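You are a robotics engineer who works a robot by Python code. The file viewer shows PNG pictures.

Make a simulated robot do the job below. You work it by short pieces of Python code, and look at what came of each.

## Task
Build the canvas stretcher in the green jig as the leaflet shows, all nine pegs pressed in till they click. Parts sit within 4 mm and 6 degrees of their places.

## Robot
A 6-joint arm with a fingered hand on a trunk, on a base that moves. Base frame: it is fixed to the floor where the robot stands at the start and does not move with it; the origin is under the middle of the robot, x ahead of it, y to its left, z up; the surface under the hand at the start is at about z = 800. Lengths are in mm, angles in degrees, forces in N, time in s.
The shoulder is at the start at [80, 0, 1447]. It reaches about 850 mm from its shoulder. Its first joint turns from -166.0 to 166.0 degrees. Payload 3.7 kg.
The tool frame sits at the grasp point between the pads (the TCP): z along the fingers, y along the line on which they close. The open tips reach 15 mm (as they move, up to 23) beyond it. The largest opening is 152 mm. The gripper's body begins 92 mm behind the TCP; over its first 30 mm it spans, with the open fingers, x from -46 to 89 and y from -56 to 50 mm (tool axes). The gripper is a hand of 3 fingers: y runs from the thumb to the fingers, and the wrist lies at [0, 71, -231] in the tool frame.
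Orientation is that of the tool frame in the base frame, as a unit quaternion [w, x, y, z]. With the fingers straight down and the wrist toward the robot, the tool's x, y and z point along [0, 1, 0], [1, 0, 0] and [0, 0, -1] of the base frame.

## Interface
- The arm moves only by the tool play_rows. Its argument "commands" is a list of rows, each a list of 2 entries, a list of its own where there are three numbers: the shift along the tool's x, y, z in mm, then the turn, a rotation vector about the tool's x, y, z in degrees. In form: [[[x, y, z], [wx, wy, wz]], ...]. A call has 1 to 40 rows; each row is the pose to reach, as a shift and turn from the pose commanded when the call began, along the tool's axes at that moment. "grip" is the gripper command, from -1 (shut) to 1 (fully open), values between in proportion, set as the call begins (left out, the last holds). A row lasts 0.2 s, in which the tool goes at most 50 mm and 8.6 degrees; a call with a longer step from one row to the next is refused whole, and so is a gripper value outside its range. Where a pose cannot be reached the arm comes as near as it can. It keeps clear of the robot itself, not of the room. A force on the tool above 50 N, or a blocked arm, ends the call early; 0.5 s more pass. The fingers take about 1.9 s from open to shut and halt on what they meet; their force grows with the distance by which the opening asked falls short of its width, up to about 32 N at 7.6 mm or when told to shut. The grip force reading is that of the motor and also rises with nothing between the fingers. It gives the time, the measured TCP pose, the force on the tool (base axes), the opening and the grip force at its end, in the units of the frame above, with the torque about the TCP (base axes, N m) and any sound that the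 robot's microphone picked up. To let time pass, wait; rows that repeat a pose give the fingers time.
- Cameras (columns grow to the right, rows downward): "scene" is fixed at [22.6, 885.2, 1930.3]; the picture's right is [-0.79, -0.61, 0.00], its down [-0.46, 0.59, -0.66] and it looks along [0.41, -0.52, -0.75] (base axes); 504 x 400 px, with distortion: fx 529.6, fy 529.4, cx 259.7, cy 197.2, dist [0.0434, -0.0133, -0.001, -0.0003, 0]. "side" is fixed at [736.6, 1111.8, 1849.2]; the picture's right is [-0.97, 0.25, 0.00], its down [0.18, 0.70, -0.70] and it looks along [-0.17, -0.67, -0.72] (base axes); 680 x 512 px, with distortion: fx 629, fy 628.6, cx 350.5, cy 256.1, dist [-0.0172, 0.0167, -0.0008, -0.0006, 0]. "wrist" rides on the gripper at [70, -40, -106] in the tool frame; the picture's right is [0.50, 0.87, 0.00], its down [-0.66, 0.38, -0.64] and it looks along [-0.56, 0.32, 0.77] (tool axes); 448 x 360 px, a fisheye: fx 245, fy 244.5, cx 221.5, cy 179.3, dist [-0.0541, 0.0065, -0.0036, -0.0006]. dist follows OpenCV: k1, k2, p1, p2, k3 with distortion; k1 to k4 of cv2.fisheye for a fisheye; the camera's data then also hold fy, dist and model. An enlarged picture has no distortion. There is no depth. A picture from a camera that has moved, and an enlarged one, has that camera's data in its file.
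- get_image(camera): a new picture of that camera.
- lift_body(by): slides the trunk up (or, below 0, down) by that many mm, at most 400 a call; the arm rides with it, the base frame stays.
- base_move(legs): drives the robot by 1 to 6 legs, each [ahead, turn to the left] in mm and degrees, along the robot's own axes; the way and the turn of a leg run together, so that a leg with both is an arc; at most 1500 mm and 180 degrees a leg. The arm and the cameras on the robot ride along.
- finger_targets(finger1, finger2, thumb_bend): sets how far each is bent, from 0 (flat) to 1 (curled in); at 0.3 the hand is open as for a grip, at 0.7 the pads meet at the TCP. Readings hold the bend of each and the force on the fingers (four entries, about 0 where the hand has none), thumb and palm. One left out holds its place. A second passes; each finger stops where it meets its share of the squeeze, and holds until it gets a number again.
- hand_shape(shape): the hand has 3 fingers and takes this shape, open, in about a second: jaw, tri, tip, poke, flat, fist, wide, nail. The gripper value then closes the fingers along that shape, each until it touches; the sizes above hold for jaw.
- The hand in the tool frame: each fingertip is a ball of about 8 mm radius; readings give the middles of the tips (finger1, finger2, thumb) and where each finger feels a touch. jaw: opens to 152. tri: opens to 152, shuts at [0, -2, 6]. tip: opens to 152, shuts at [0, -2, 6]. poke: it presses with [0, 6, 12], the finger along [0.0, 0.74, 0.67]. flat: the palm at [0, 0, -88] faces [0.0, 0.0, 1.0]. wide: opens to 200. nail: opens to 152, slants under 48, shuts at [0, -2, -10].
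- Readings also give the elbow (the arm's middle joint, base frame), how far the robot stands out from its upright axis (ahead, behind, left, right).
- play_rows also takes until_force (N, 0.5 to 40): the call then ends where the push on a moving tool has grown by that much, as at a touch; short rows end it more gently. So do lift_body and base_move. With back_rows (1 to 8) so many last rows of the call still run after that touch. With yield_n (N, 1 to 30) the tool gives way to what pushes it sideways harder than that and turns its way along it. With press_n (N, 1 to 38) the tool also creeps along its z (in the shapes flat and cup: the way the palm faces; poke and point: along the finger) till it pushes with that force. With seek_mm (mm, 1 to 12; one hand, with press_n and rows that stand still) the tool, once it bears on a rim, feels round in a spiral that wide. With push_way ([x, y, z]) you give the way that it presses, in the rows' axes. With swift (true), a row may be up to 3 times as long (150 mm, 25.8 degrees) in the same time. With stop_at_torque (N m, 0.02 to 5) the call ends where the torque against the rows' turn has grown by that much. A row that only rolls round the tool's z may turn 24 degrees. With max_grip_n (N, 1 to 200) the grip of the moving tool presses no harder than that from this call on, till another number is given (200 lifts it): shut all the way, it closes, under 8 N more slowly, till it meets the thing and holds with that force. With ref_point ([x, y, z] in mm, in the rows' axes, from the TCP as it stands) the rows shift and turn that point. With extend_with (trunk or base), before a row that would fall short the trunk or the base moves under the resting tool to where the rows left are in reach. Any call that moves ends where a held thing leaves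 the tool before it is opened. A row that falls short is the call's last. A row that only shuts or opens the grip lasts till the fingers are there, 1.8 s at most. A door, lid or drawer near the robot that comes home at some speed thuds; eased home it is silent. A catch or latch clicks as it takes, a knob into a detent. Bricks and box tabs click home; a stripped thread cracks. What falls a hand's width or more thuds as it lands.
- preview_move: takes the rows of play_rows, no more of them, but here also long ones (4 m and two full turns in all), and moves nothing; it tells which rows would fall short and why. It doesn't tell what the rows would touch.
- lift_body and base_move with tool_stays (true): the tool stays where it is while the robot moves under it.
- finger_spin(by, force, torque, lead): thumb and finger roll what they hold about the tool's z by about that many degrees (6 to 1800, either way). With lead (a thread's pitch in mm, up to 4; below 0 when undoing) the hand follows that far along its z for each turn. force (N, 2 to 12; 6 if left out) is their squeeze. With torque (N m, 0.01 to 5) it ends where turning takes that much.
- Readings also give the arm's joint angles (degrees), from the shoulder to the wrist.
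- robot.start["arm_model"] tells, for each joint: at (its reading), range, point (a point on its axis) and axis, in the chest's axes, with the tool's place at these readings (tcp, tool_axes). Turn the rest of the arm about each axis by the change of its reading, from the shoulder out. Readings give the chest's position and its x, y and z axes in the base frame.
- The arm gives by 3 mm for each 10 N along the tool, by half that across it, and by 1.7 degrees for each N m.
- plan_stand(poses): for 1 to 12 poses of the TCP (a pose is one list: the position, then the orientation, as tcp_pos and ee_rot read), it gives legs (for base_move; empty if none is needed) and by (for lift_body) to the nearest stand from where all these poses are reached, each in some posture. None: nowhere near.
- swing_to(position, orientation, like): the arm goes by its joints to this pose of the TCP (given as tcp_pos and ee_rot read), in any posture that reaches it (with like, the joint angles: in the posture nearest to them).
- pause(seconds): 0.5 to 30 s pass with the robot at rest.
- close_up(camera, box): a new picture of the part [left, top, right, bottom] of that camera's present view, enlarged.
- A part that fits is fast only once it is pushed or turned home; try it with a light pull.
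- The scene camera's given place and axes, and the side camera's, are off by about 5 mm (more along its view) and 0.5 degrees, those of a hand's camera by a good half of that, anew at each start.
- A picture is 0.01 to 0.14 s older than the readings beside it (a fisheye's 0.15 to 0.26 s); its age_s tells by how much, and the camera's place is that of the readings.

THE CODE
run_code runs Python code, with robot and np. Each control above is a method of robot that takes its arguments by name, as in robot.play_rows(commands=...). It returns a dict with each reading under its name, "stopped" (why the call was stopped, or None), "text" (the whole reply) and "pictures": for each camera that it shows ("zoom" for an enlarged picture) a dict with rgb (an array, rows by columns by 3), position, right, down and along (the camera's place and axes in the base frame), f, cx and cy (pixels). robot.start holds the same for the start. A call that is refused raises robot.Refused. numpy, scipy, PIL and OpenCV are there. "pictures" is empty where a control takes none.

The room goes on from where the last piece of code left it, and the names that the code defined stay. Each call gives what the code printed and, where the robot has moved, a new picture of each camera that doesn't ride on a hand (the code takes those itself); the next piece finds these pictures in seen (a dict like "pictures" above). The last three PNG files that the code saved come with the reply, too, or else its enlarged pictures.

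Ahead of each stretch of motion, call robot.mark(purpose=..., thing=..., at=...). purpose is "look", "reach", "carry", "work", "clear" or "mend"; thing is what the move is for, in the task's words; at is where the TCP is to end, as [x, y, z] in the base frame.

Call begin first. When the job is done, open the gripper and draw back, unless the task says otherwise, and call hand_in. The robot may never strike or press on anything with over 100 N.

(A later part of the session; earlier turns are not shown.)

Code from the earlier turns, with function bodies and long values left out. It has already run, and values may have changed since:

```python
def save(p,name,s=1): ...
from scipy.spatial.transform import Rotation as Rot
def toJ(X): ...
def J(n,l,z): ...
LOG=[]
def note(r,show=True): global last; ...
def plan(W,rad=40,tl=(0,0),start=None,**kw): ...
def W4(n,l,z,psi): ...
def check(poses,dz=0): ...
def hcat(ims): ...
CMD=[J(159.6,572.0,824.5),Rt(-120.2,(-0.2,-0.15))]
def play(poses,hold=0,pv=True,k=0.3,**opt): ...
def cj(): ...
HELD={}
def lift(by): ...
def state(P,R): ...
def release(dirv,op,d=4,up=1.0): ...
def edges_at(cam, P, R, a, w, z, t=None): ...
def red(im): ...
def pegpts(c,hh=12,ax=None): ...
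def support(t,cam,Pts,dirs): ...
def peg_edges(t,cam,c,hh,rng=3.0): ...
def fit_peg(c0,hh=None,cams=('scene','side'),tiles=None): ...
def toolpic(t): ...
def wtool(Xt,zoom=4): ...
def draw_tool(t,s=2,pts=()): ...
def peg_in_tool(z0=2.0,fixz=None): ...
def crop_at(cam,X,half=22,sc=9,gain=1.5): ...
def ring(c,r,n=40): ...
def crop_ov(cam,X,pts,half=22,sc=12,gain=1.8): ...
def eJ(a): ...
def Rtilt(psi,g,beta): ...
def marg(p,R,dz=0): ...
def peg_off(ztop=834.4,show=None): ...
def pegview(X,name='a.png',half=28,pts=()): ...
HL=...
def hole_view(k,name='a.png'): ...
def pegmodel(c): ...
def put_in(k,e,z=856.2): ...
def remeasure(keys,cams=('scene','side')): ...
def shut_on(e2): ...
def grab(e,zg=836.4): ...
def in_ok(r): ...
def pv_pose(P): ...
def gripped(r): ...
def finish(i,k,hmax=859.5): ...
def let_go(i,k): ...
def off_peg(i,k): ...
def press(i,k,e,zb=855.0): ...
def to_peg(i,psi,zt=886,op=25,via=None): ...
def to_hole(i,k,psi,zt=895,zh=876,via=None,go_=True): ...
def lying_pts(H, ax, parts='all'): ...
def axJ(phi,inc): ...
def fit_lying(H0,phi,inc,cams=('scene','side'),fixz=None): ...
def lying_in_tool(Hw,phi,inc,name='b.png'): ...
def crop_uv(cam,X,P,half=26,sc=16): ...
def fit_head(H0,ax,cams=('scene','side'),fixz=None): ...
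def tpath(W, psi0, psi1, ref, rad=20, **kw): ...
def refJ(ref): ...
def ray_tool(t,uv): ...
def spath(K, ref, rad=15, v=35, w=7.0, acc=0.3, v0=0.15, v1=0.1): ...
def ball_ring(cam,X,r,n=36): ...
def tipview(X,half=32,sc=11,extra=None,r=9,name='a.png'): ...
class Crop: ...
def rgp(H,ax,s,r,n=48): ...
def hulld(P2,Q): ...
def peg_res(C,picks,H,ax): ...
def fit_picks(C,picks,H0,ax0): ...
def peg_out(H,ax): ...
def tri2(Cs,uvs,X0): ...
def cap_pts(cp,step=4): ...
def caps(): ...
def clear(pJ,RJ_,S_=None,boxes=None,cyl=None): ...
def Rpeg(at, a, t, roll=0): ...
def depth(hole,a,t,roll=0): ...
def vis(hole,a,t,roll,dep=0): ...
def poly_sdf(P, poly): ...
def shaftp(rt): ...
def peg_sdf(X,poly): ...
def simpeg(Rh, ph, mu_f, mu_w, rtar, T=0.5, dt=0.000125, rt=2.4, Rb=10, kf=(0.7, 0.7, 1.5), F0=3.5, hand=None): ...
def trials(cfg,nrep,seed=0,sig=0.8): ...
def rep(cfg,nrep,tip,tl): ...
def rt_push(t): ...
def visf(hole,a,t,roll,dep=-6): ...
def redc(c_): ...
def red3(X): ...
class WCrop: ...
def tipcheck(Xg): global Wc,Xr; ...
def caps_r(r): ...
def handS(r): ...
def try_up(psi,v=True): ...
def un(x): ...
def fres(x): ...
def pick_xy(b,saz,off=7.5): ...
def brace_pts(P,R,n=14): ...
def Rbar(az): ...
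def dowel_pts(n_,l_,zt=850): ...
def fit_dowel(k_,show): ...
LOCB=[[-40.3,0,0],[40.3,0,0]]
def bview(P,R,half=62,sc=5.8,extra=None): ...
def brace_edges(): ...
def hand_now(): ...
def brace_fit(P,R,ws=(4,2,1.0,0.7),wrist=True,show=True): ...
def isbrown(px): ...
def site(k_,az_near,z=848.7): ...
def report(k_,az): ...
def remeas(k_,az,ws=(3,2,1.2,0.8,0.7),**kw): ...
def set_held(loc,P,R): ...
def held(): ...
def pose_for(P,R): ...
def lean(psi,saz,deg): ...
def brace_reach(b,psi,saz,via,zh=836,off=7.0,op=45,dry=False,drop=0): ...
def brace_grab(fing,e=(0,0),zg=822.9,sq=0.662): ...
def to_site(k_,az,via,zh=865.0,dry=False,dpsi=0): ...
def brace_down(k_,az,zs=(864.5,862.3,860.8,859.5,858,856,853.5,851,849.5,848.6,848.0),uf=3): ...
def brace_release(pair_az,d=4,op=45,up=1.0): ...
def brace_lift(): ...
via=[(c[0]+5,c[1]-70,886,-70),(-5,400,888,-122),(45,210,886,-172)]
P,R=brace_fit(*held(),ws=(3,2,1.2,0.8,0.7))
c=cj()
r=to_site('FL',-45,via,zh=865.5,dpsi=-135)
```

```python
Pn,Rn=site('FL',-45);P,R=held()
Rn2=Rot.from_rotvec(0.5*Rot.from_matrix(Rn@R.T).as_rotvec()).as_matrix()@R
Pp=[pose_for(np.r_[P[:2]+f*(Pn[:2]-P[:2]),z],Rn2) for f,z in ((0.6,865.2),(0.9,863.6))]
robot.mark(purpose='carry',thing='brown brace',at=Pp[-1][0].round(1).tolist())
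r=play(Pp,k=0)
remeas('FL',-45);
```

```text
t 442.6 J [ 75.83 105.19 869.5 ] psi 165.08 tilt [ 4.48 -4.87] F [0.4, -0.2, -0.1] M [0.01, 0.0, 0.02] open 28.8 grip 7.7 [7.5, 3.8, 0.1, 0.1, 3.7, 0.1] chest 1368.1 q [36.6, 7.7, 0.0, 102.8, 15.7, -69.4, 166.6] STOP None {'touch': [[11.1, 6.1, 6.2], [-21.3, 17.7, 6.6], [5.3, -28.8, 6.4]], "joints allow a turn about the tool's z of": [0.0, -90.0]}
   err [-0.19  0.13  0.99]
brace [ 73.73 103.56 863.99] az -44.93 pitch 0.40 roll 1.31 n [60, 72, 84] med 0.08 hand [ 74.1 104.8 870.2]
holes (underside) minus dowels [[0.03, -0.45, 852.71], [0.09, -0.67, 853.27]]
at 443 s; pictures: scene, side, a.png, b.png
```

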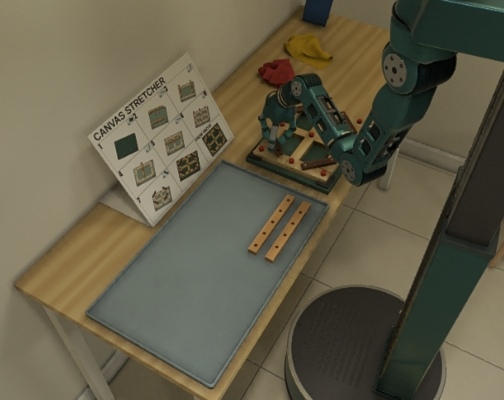

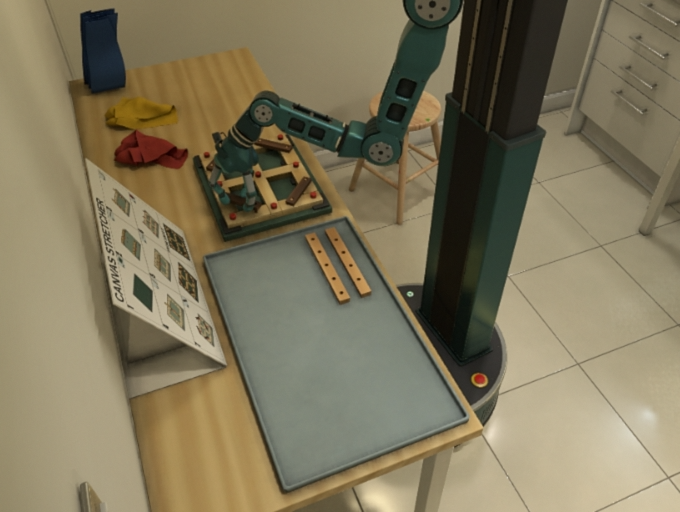

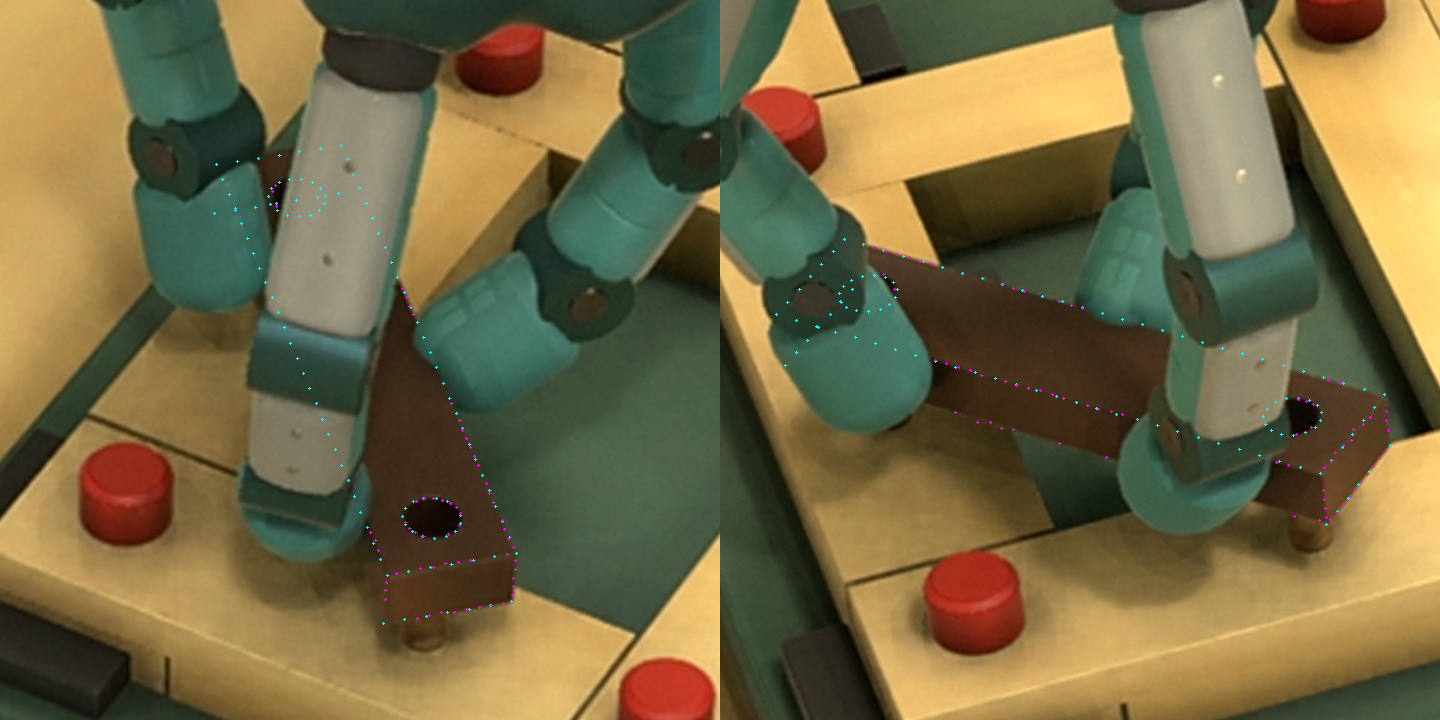

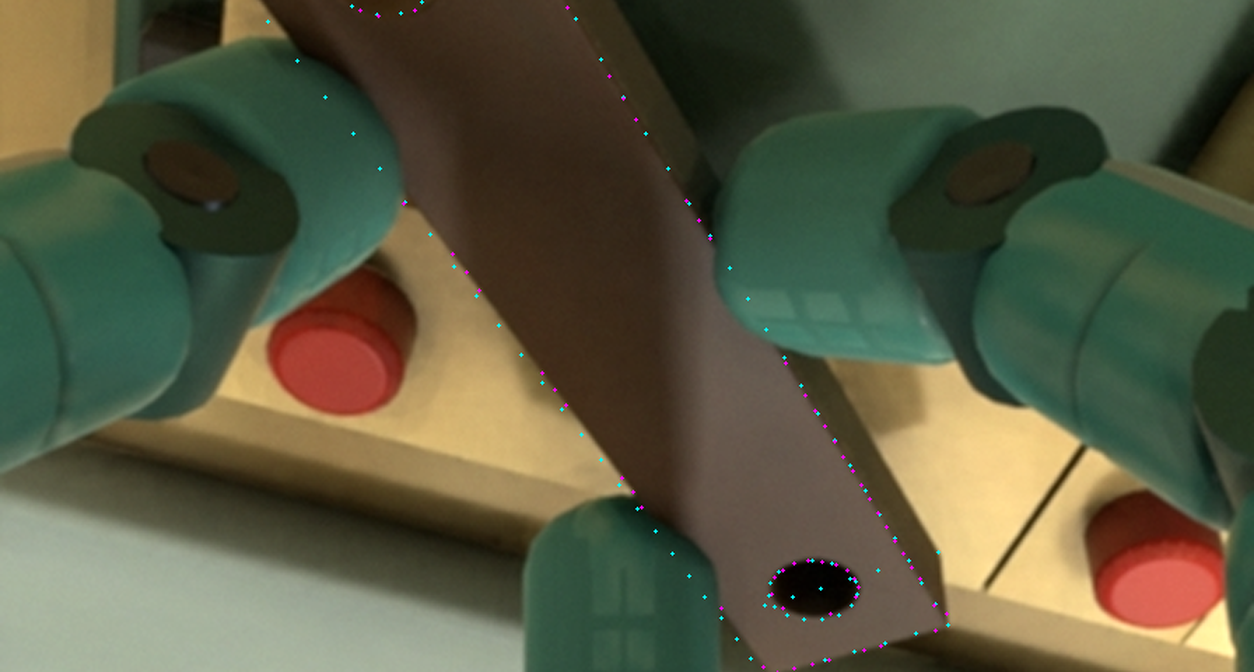

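```python
r=brace_down('FL',-45,zs=(862.3,860.8,859.5,858,856,853.5,851,849.5,848.6,848.0))
```

```text
t 444.8 J [ 75.69 104.91 853.5 ] psi 165.08 tilt [ 4.13 -4.14] F [0.2, 0.1, 2.4] M [0.0, 0.0, 0.0] open 28.8 grip 7.5 [8.1, 4.2, 0.0, 0.1, 4.0, 0.1] chest 1368.2 q [36.0, 7.5, 0.0, 99.7, 15.1, -66.6, 166.1] STOP None {'touch': [[10.7, 6.6, 6.2], [-23.3, 18.2, 6.1], [5.4, -28.9, 6.4]], "joints allow a turn about the tool's z of": [0.0, -100.0]}
   err [-0.53 -0.74  0.99]
[[14.7, 8.8, 4.8], [-27.9, 16.0, 7.0], [0.0, -32.4, 7.3]] [[10.7, 6.6, 6.2], [-23.3, 18.2, 6.1], [5.4, -28.9, 6.4]]
brace [ 74.19 103.64 848.71] az -45.11 pitch -0.25 roll 0.73 n [51, 74, 94] med 0.07 hand [ 74.8 104.2 855. ]
holes (underside) minus dowels [[0.41, -0.28, 837.89], [0.3, -0.68, 837.53]]
at 445 s; pictures: scene, side, a.png, b.png
```

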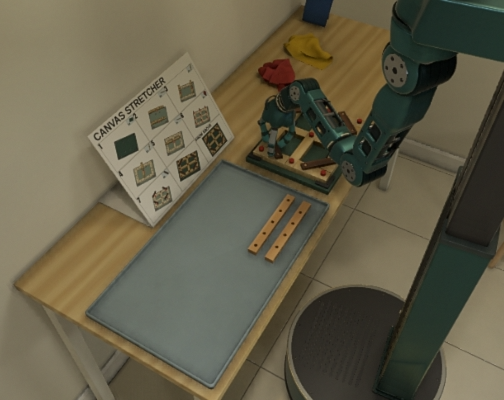

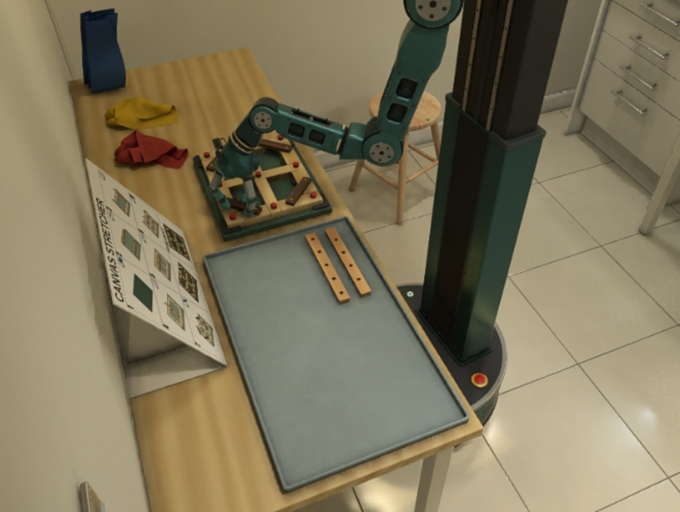

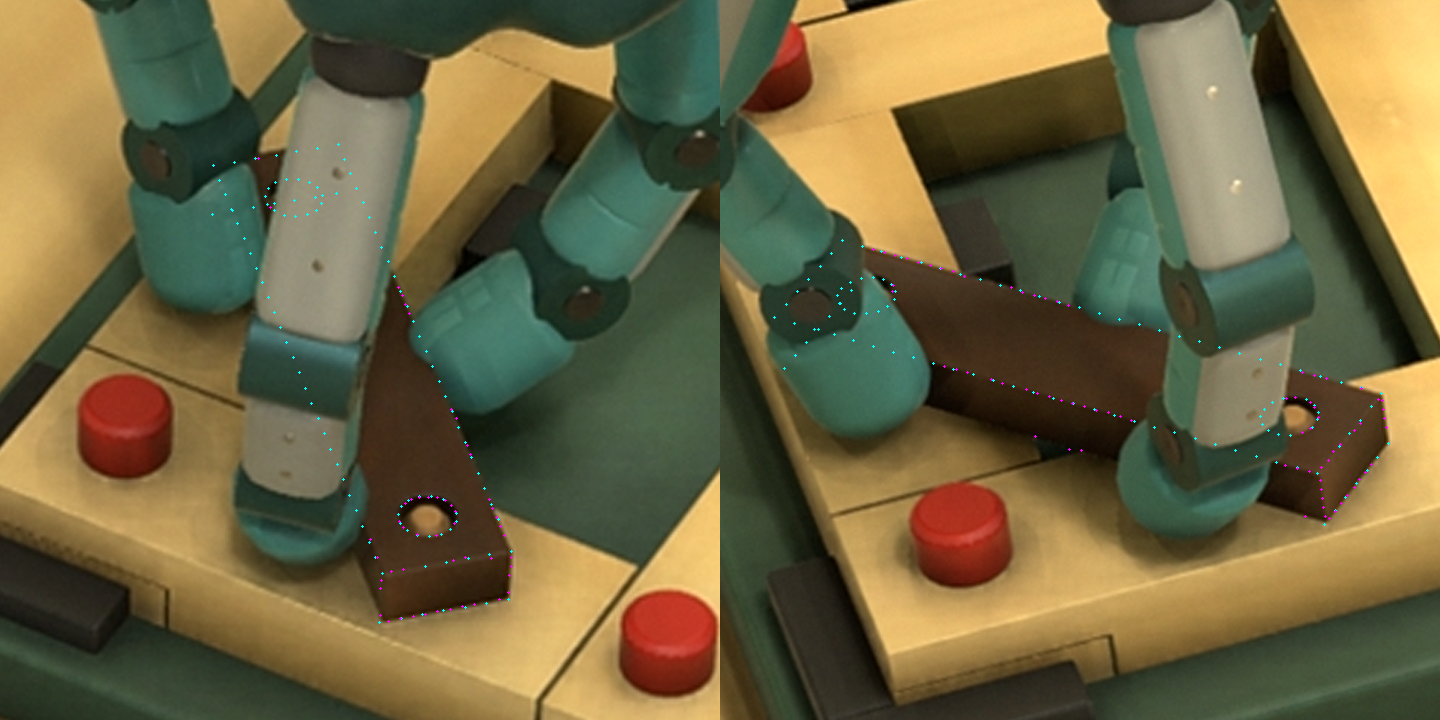

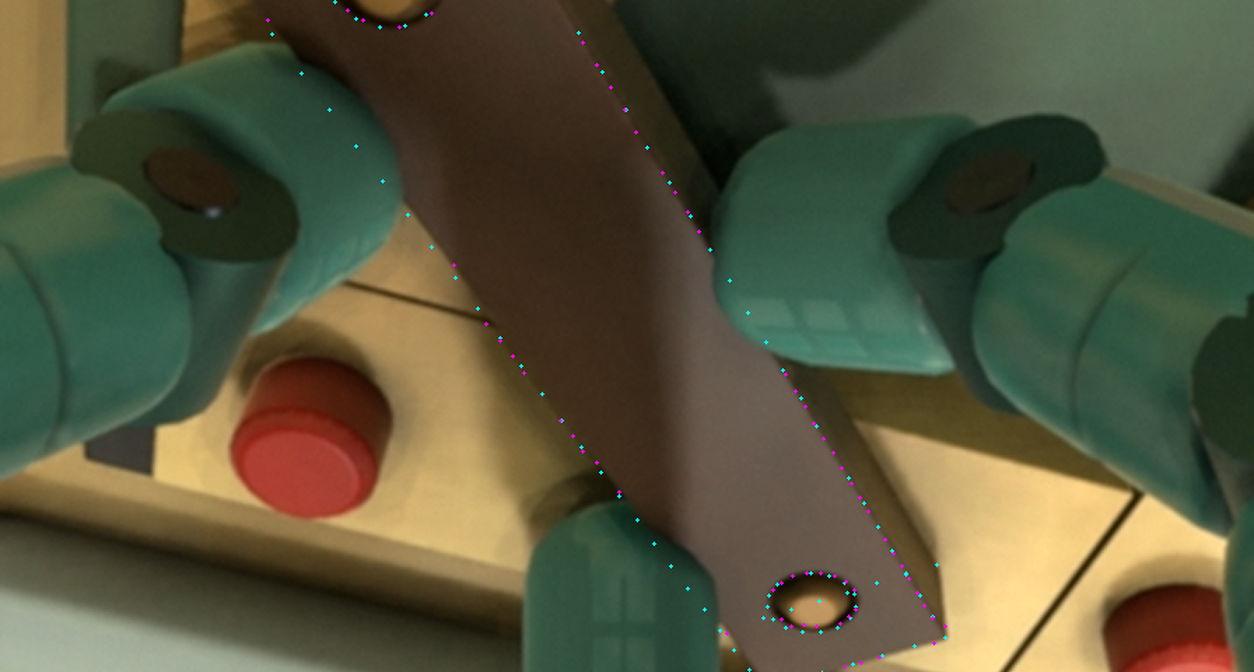

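```python
r=brace_release(45,d=4,op=45,up=1.5)
```

```text
t 446.1 J [ 79.46 107.32 853.8 ] psi 165.16 tilt [ 4.07 -4.04] F [-0.5, -0.1, 0.2] M [0.01, -0.03, 0.04] open 42.1 grip 0.1 [0.5, 0.1, 0.0, 0.0, 0.0, 0.0] chest 1369.9 q [35.5, 7.8, 0.0, 99.4, 14.7, -66.5, 166.6] STOP None {'touch': [[12.2, 6.4, 6.4], None, None], "joints allow a turn about the tool's z of": [0.0, -100.0]}
   err [ 0.41 -1.16 -0.21]
[[19.0, 11.8, 5.2], [-30.4, 17.8, 7.5], [0.3, -33.4, 6.6]] [[12.2, 6.4, 6.4], None, None]
at 446 s; pictures: scene, side
```

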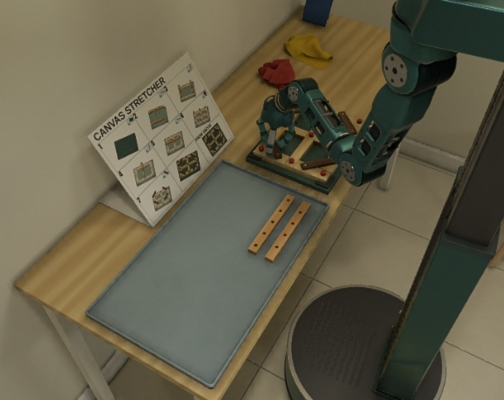

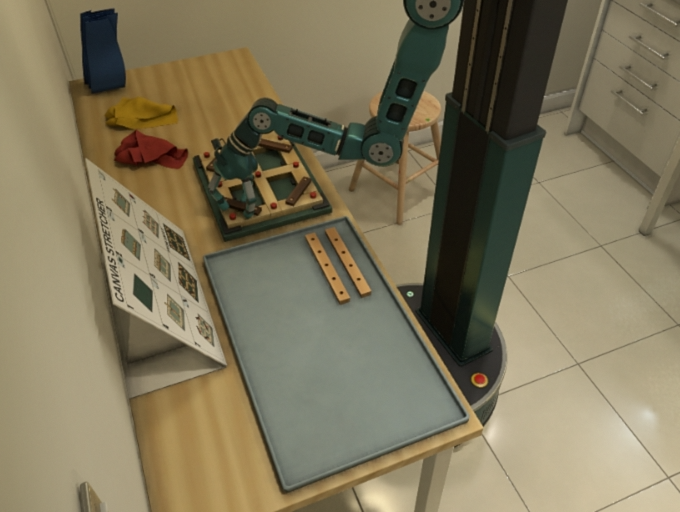

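```python
c=cj();R=CMD[1].copy();v=eJ(-135)
p0=CMD[0].copy()
Pp=[(p0+v*a+[0,0,z],R) for a,z in ((1.6,0.6),(2.2,4),(2.4,13),(2.4,28))]
robot.mark(purpose='clear',thing='brown brace',at=Pp[-1][0].round(1).tolist())
r=play(Pp,k=0.3);print(r['fingertips'],r.get('touch'))
P4,R4=brace_fit(*site('FL',-45),wrist=False)
c=cj()
W=[W4(c[0]-5,c[1]-20,945,-192),W4(-10,-170,985,-190)]
rows,Pr=plan(W,50,(0,0),start=tuple(CMD));print(len(Pr),check(Pr),pv_pose(Pr))
```

```text
t 447.4 J [ 75.36 106.17 881.5 ] psi 165.08 tilt [ 3.97 -4.11] F [0.1, -0.4, -0.2] M [-0.01, 0.02, 0.01] open 43.0 grip 0.0 [0.0, 0.0, 0.1, 0.0, 0.0, 0.0] chest 1369.9 q [36.0, 8.4, 0.0, 104.8, 14.5, -72.3, 167.8] STOP None {"joints allow a turn about the tool's z of": [0.0, -90.0]}
   err [-1.99 -0.61 -0.51]
[[25.1, 14.7, 6.8], [-28.2, 16.5, 7.1], [-0.1, -30.2, 6.8]] None
brace [ 74.89 104.69 849.55] az -44.65 pitch 0.76 roll -0.54 n [76, 123] med 0.11 hand [ 74.1 105.4 881.7]
11 [4.5, 5.6, 8.2, 12.6, 17.0, 21.3, 22.9, 22.9, 23.4, 23.9, 24.3] (True, 'every row is in reach\nfingertips at the last pose, as now bent (base frame): [[639.0, -380.0, 979.0], [640.0, -326.0, 978.0], [686.0, -356.0, 978.0]]')
at 447 s; pictures: scene, side, a.png
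```

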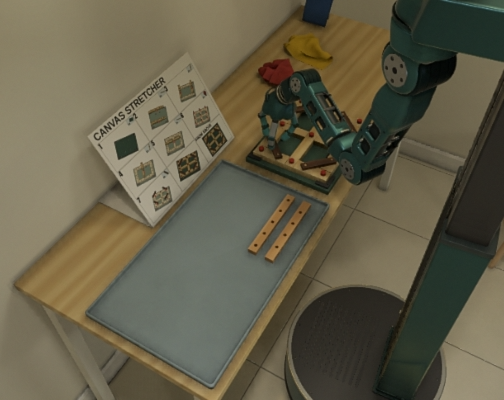

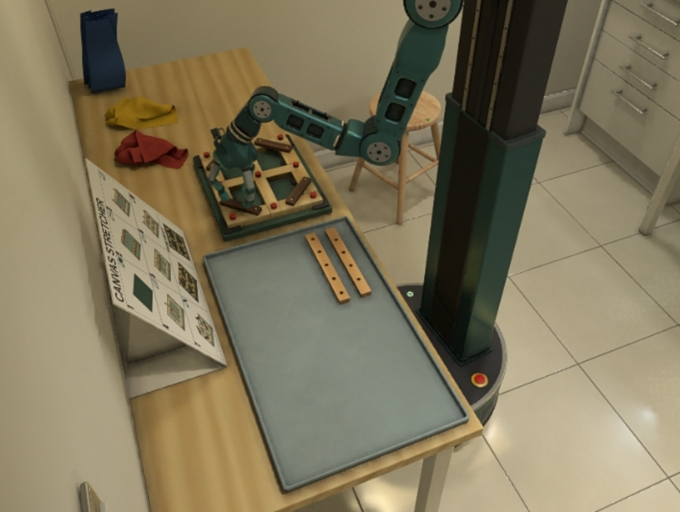

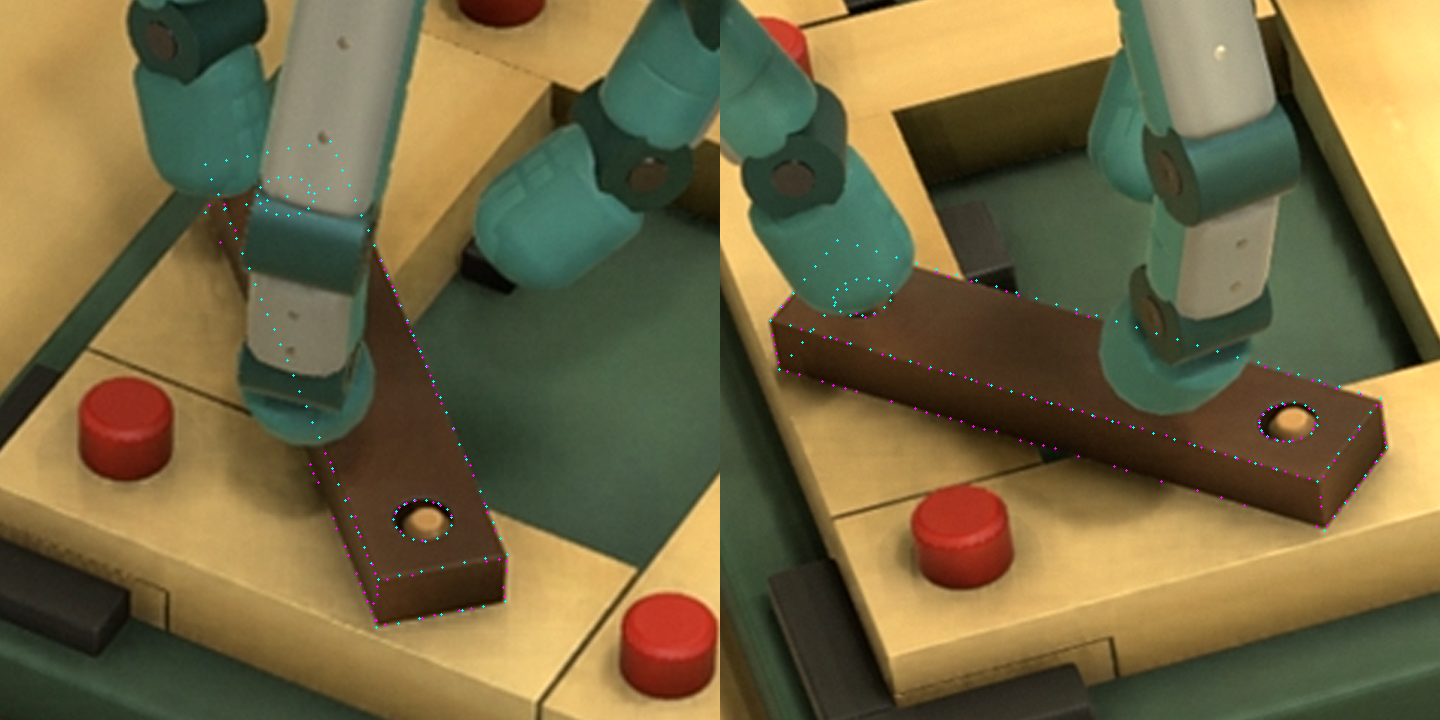

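```python
print([round(float(p[2]),1) for p,_ in Pr])
robot.mark(purpose='clear',thing='canvas stretcher',at=Pr[-1][0].round(1).tolist())
r=play(Pr,grip=1.0)
print(r['fingertips'],r.get('touch'))
ims=[crop_ov(c,J(0,0,840),np.zeros((1,3))+J(0,0,848),half=75 if c=='scene' else 90,sc=6 if c=='scene' else 5) for c in ('scene','side')]
save(hcat(ims),'a.png')
```

```text
[892.8, 913.9, 939.1, 952.6, 958.4, 964.2, 970.0, 975.8, 980.5, 983.6, 985.0]
t 450.0 J [ -10.17 -172.05  986.5 ] psi 169.71 tilt [ 0.2  -0.28] F [0.3, 0.6, 0.4] M [0.01, -0.02, 0.02] open 152.0 grip 0.0 [0.0, 0.0, 0.0, 0.0, 0.0, 0.0] chest 1369.9 q [69.0, 38.8, 0.0, 79.2, 30.9, -90.8, 135.6] STOP None {"joints allow a turn about the tool's z of": [30.0, -60.0]}
   err [-0.17 -2.05  1.5 ]
[[73.5, 42.7, 6.6], [-72.9, 42.2, 7.1], [0.6, -83.8, 6.3]] None
at 450 s; pictures: scene, side, a.png
```

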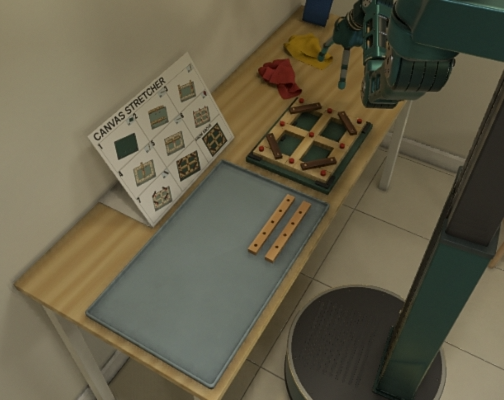

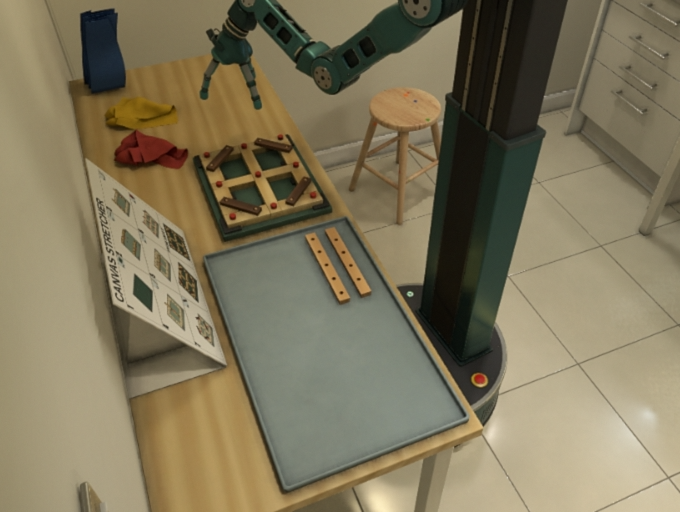

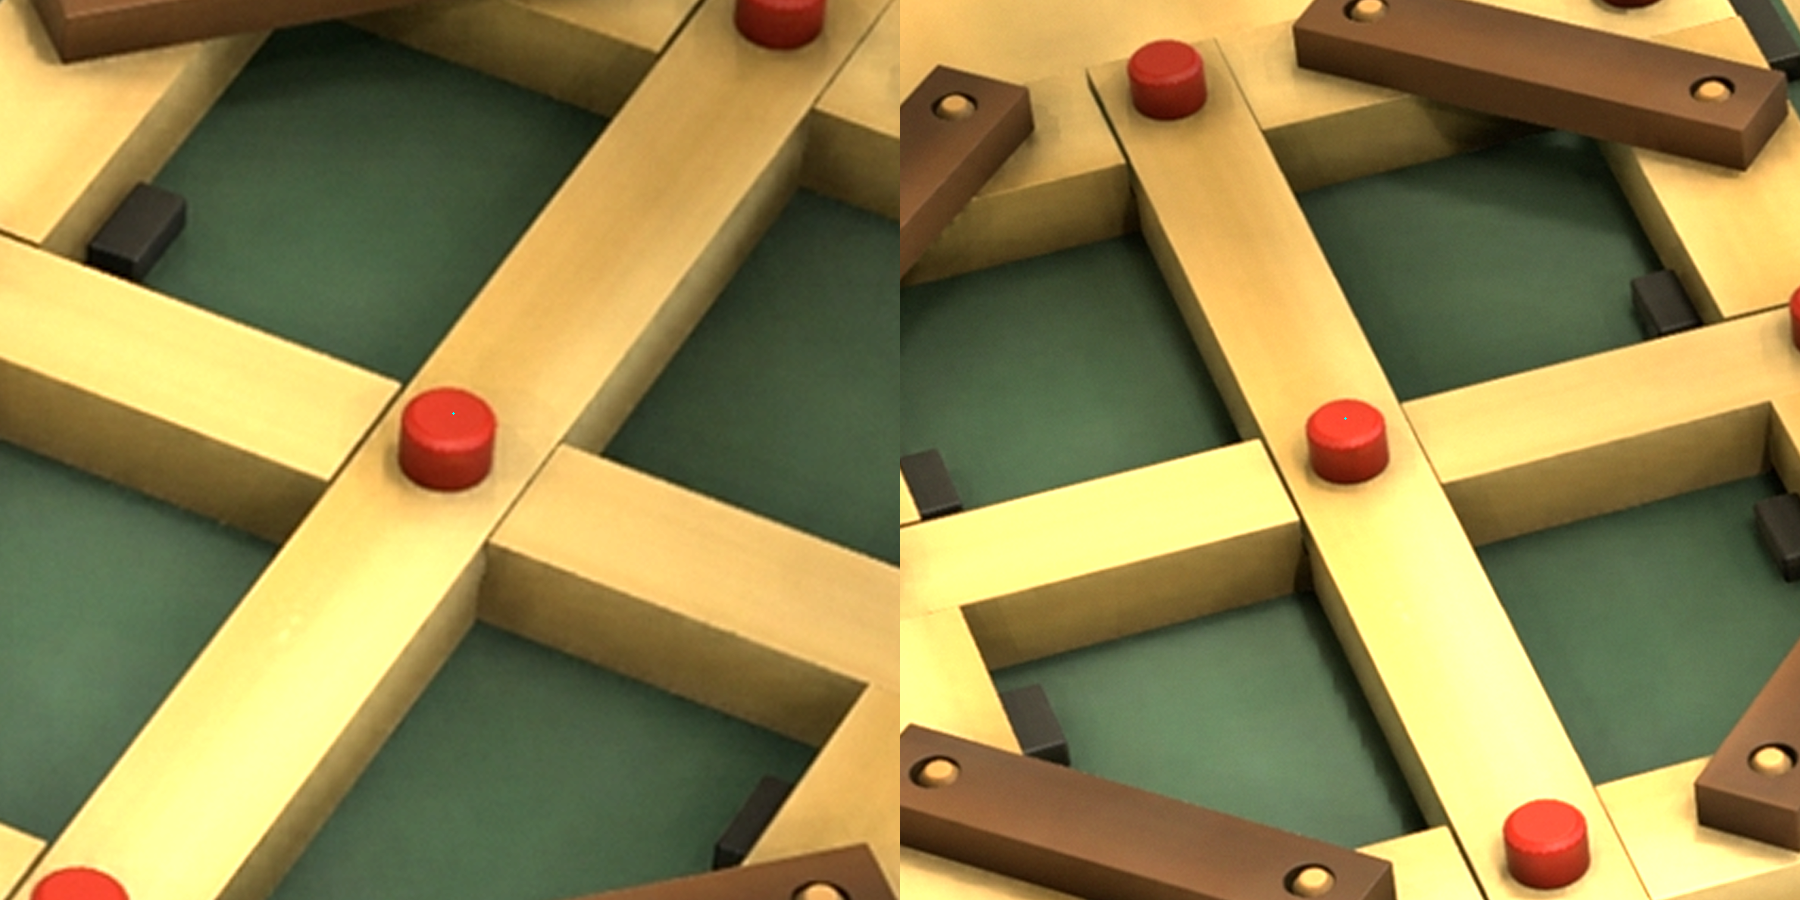

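```python
for k_,az in (('NL',45),('FR',45),('NR',-45),('FL',-45)):
    Ps,Rs=site(k_,az);print(k_,'site',toJ(Ps).round(1),end='  ');brace_fit(Ps,Rs,wrist=False)
print(HL)
for k_,v in (HL.items() if isinstance(HL,dict) else enumerate(HL)):
    try:
        print(k_,np.round(v,1),end=' -> ');o=fit_peg(J(v[0],v[1],848.3),hh=10)
    except Exception as e: print('err',e)
from PIL import Image
z1=robot.close_up(camera='side',box=[185,115,345,255])['pictures']['zoom']['rgb']
z2=robot.close_up(camera='scene',box=[240,85,380,200])['pictures']['zoom']['rgb']
z3=robot.close_up(camera='scene',box=[85,48,240,228])['pictures']['zoom']['rgb']
for z,n in ((z1,'a.png'),(z2,'b.png'),(z3,'c.png')):
    im=Image.fromarray(np.asarray(z).astype('uint8'));f=1100/max(im.size);im.resize((int(im.size[0]*f),int(im.size[1]*f)),Image.LANCZOS).save(n)
```

```text
NL site [-73.  104.2 848.7]  brace [-73.3  103.56 848.3 ] az 44.72 pitch -0.71 roll -0.14 n [120, 143] med 0.07 hand [ -12.1 -172.3  986. ]
FR site [  73.7 -102.6  848.7]  brace [  73.86 -101.81  848.66] az 44.79 pitch -0.43 roll 0.30 n [129, 144] med 0.06 hand [ -12.1 -172.3  986. ]
NR site [ -73.3 -102.7  848.7]  brace [ -72.72 -103.63  848.82] az -43.06 pitch 0.28 roll 1.02 n [154, 131] med 0.08 hand [ -12.1 -172.3  986. ]
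FL site [ 73.9 104.3 848.7]  brace [ 74.78 103.58 848.3 ] az -44.74 pitch 0.59 roll 0.65 n [127, 145] med 0.07 hand [ -12.1 -172.3  986. ]
{'FL': (100.9, 133.8), 'FM': (101.23, 0.98), 'FR': (100.78, -131.03), 'ML': (0.33, 132.81), 'MM': (-1.76, 0.8), 'MR': (-0.71, -131.42), 'NL': (-101.2, 133.8), 'NM': (-101.9, 1.08), 'NR': (-103.3, -130.65)}
FL [100.9 133.8] -> FM [101.2   1. ] -> FR [ 100.8 -131. ] -> ML [  0.3 132.8] -> MM [-1.8  0.8] -> MR [  -0.7 -131.4] -> NL [-101.2  133.8] -> NM [-101.9    1.1] -> NR [-103.3 -130.6] ->
at 450 s; pictures: a.png, b.png, c.png
```

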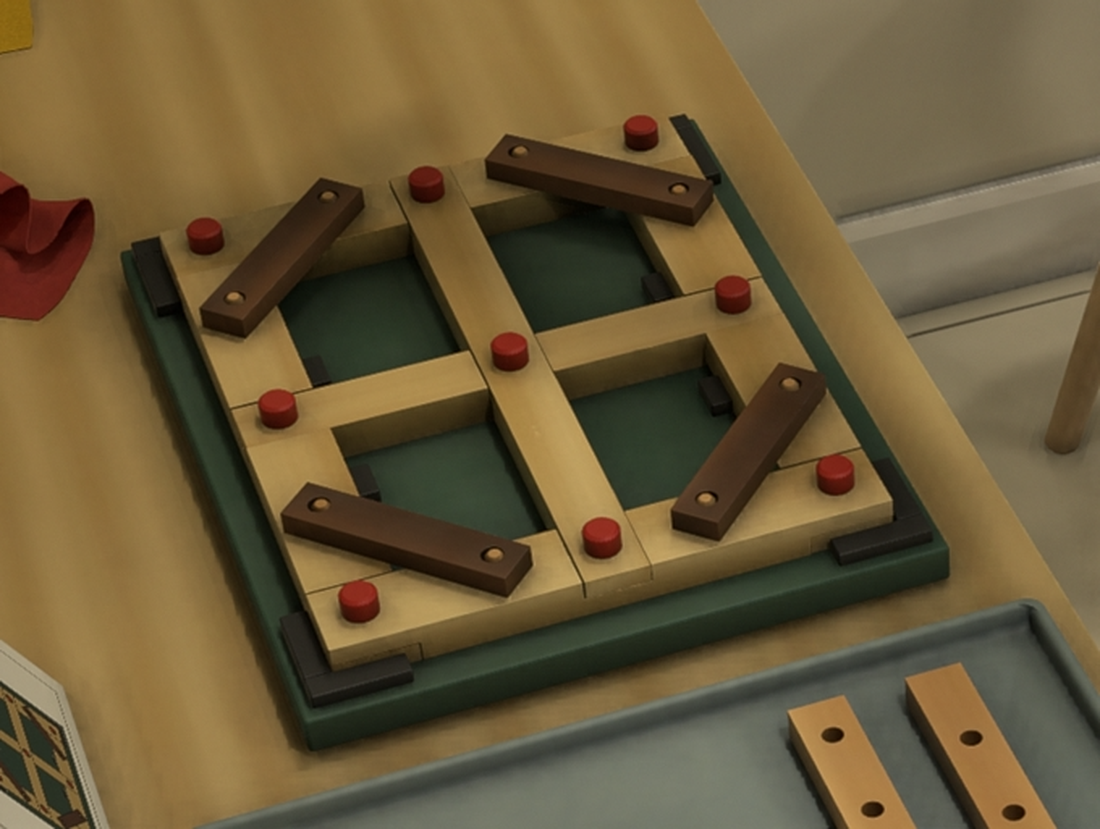

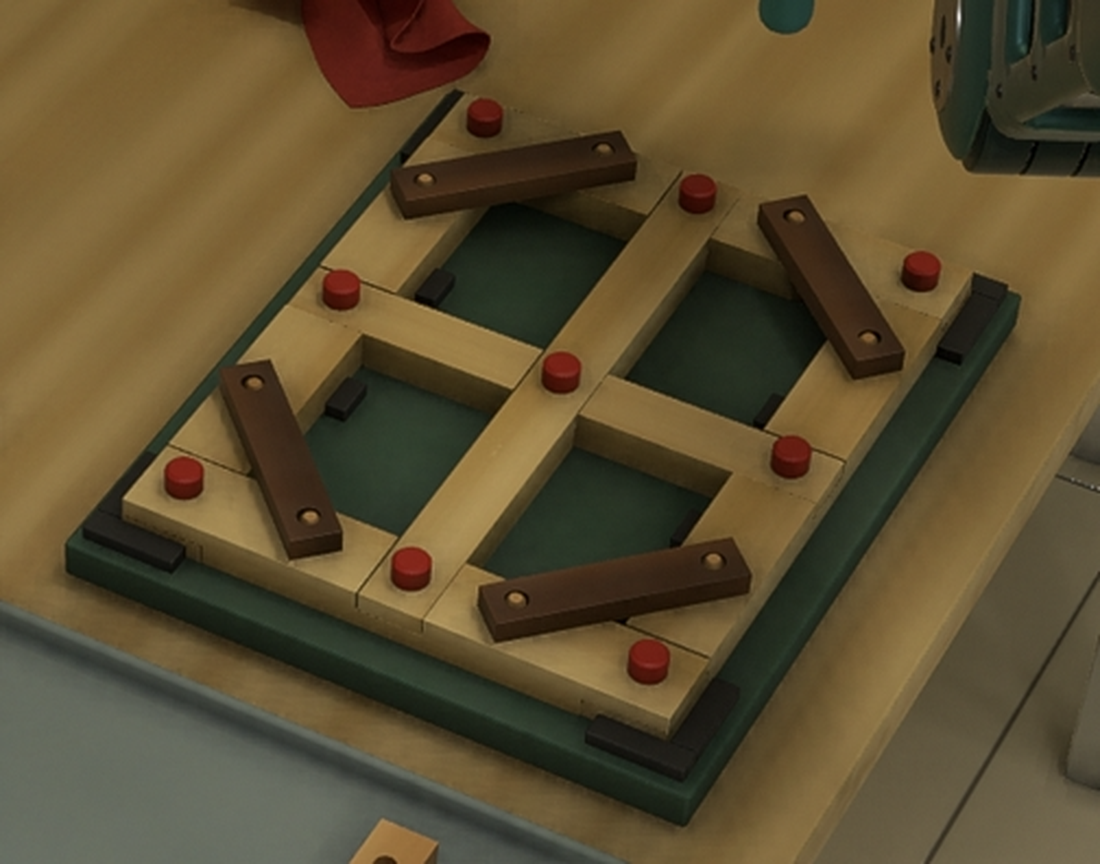

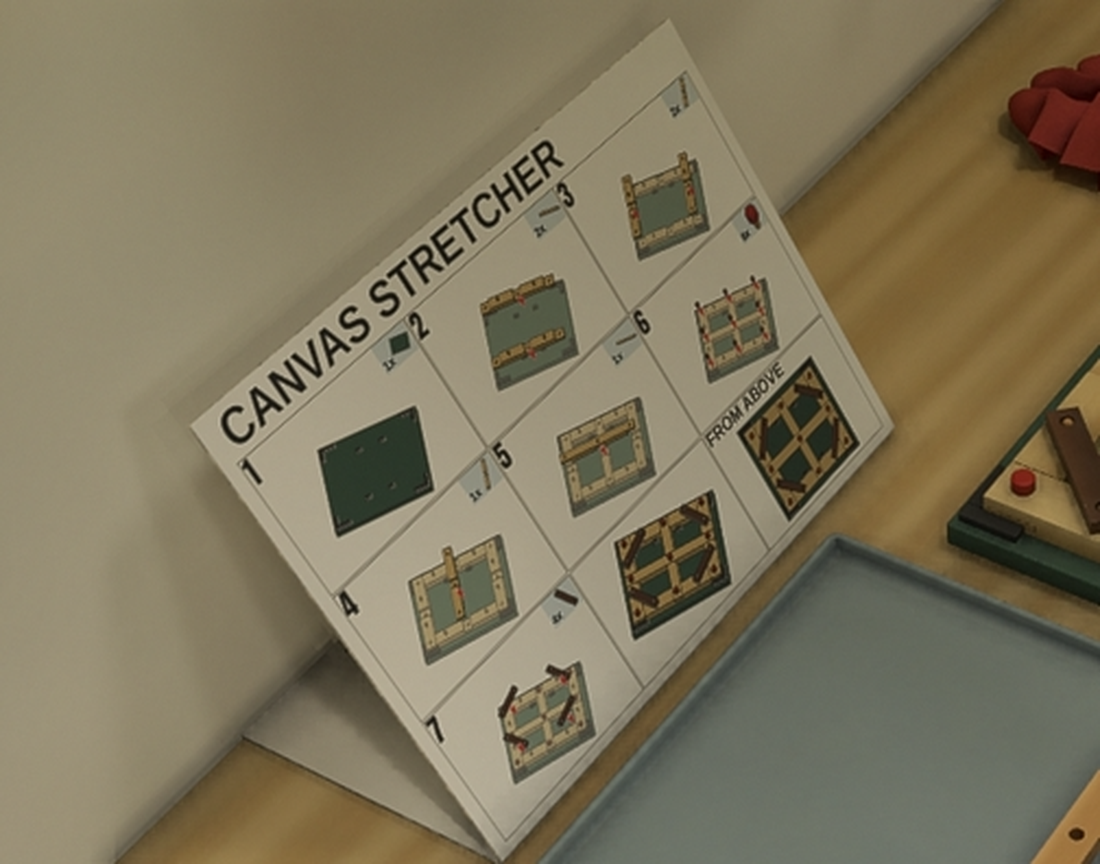

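```python
for k_,v in HL.items():
    o=fit_peg(J(v[0],v[1],848.3),hh=10)
    X=o[0] if isinstance(o,(tuple,list)) else o
    try: print(k_,toJ(np.array(X)[:3]).round(1))
    except Exception as e: print(k_,o)
print(sum('snap' in str(r.get('text','')) for r in LOG),'calls with a snap heard')
```

```text
FL [102.5 132.7 848.2]
FM [1.025e+02 5.000e-01 8.481e+02]
FR [ 102.5 -131.3  848. ]
ML [5.000e-01 1.324e+02 8.480e+02]
MM [4.000e-01 7.000e-01 8.482e+02]
MR [ 5.000e-01 -1.310e+02  8.483e+02]
NL [-101.2  131.4  847.9]
NM [-1.015e+02 -3.000e-01  8.485e+02]
NR [-102.1 -131.9  848.4]
9 calls with a snap heard
at 450 s; pictures: 2330_zoom.png, 2331_zoom.png, 2332_zoom.png
```

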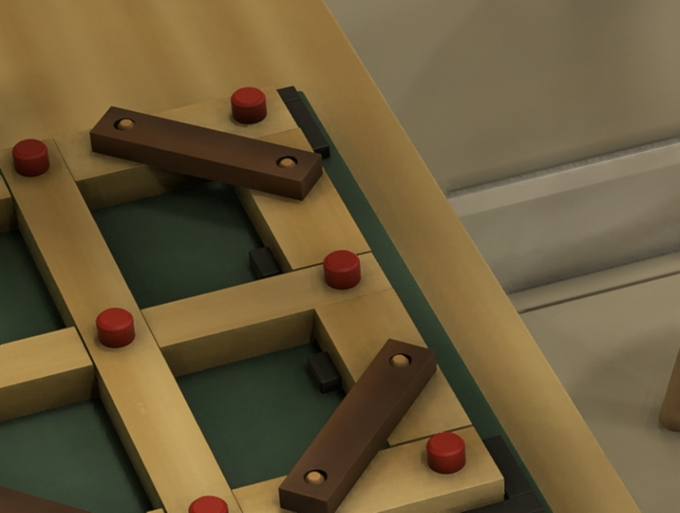

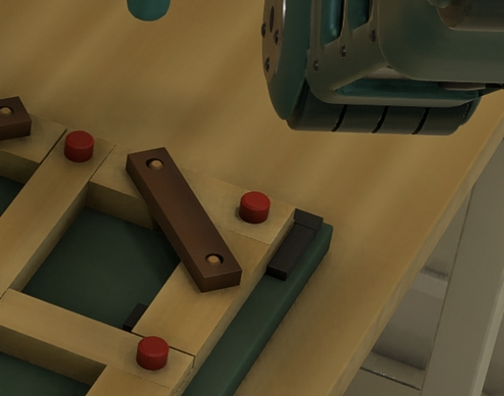

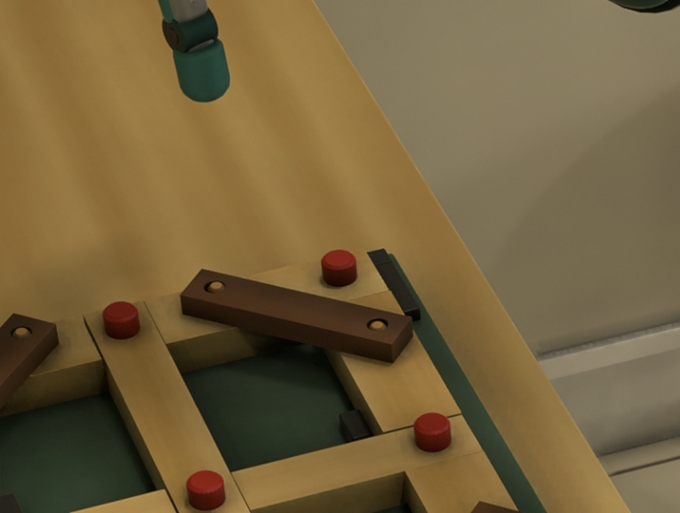

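Request:
hand_in()

```text
Handed in.
```

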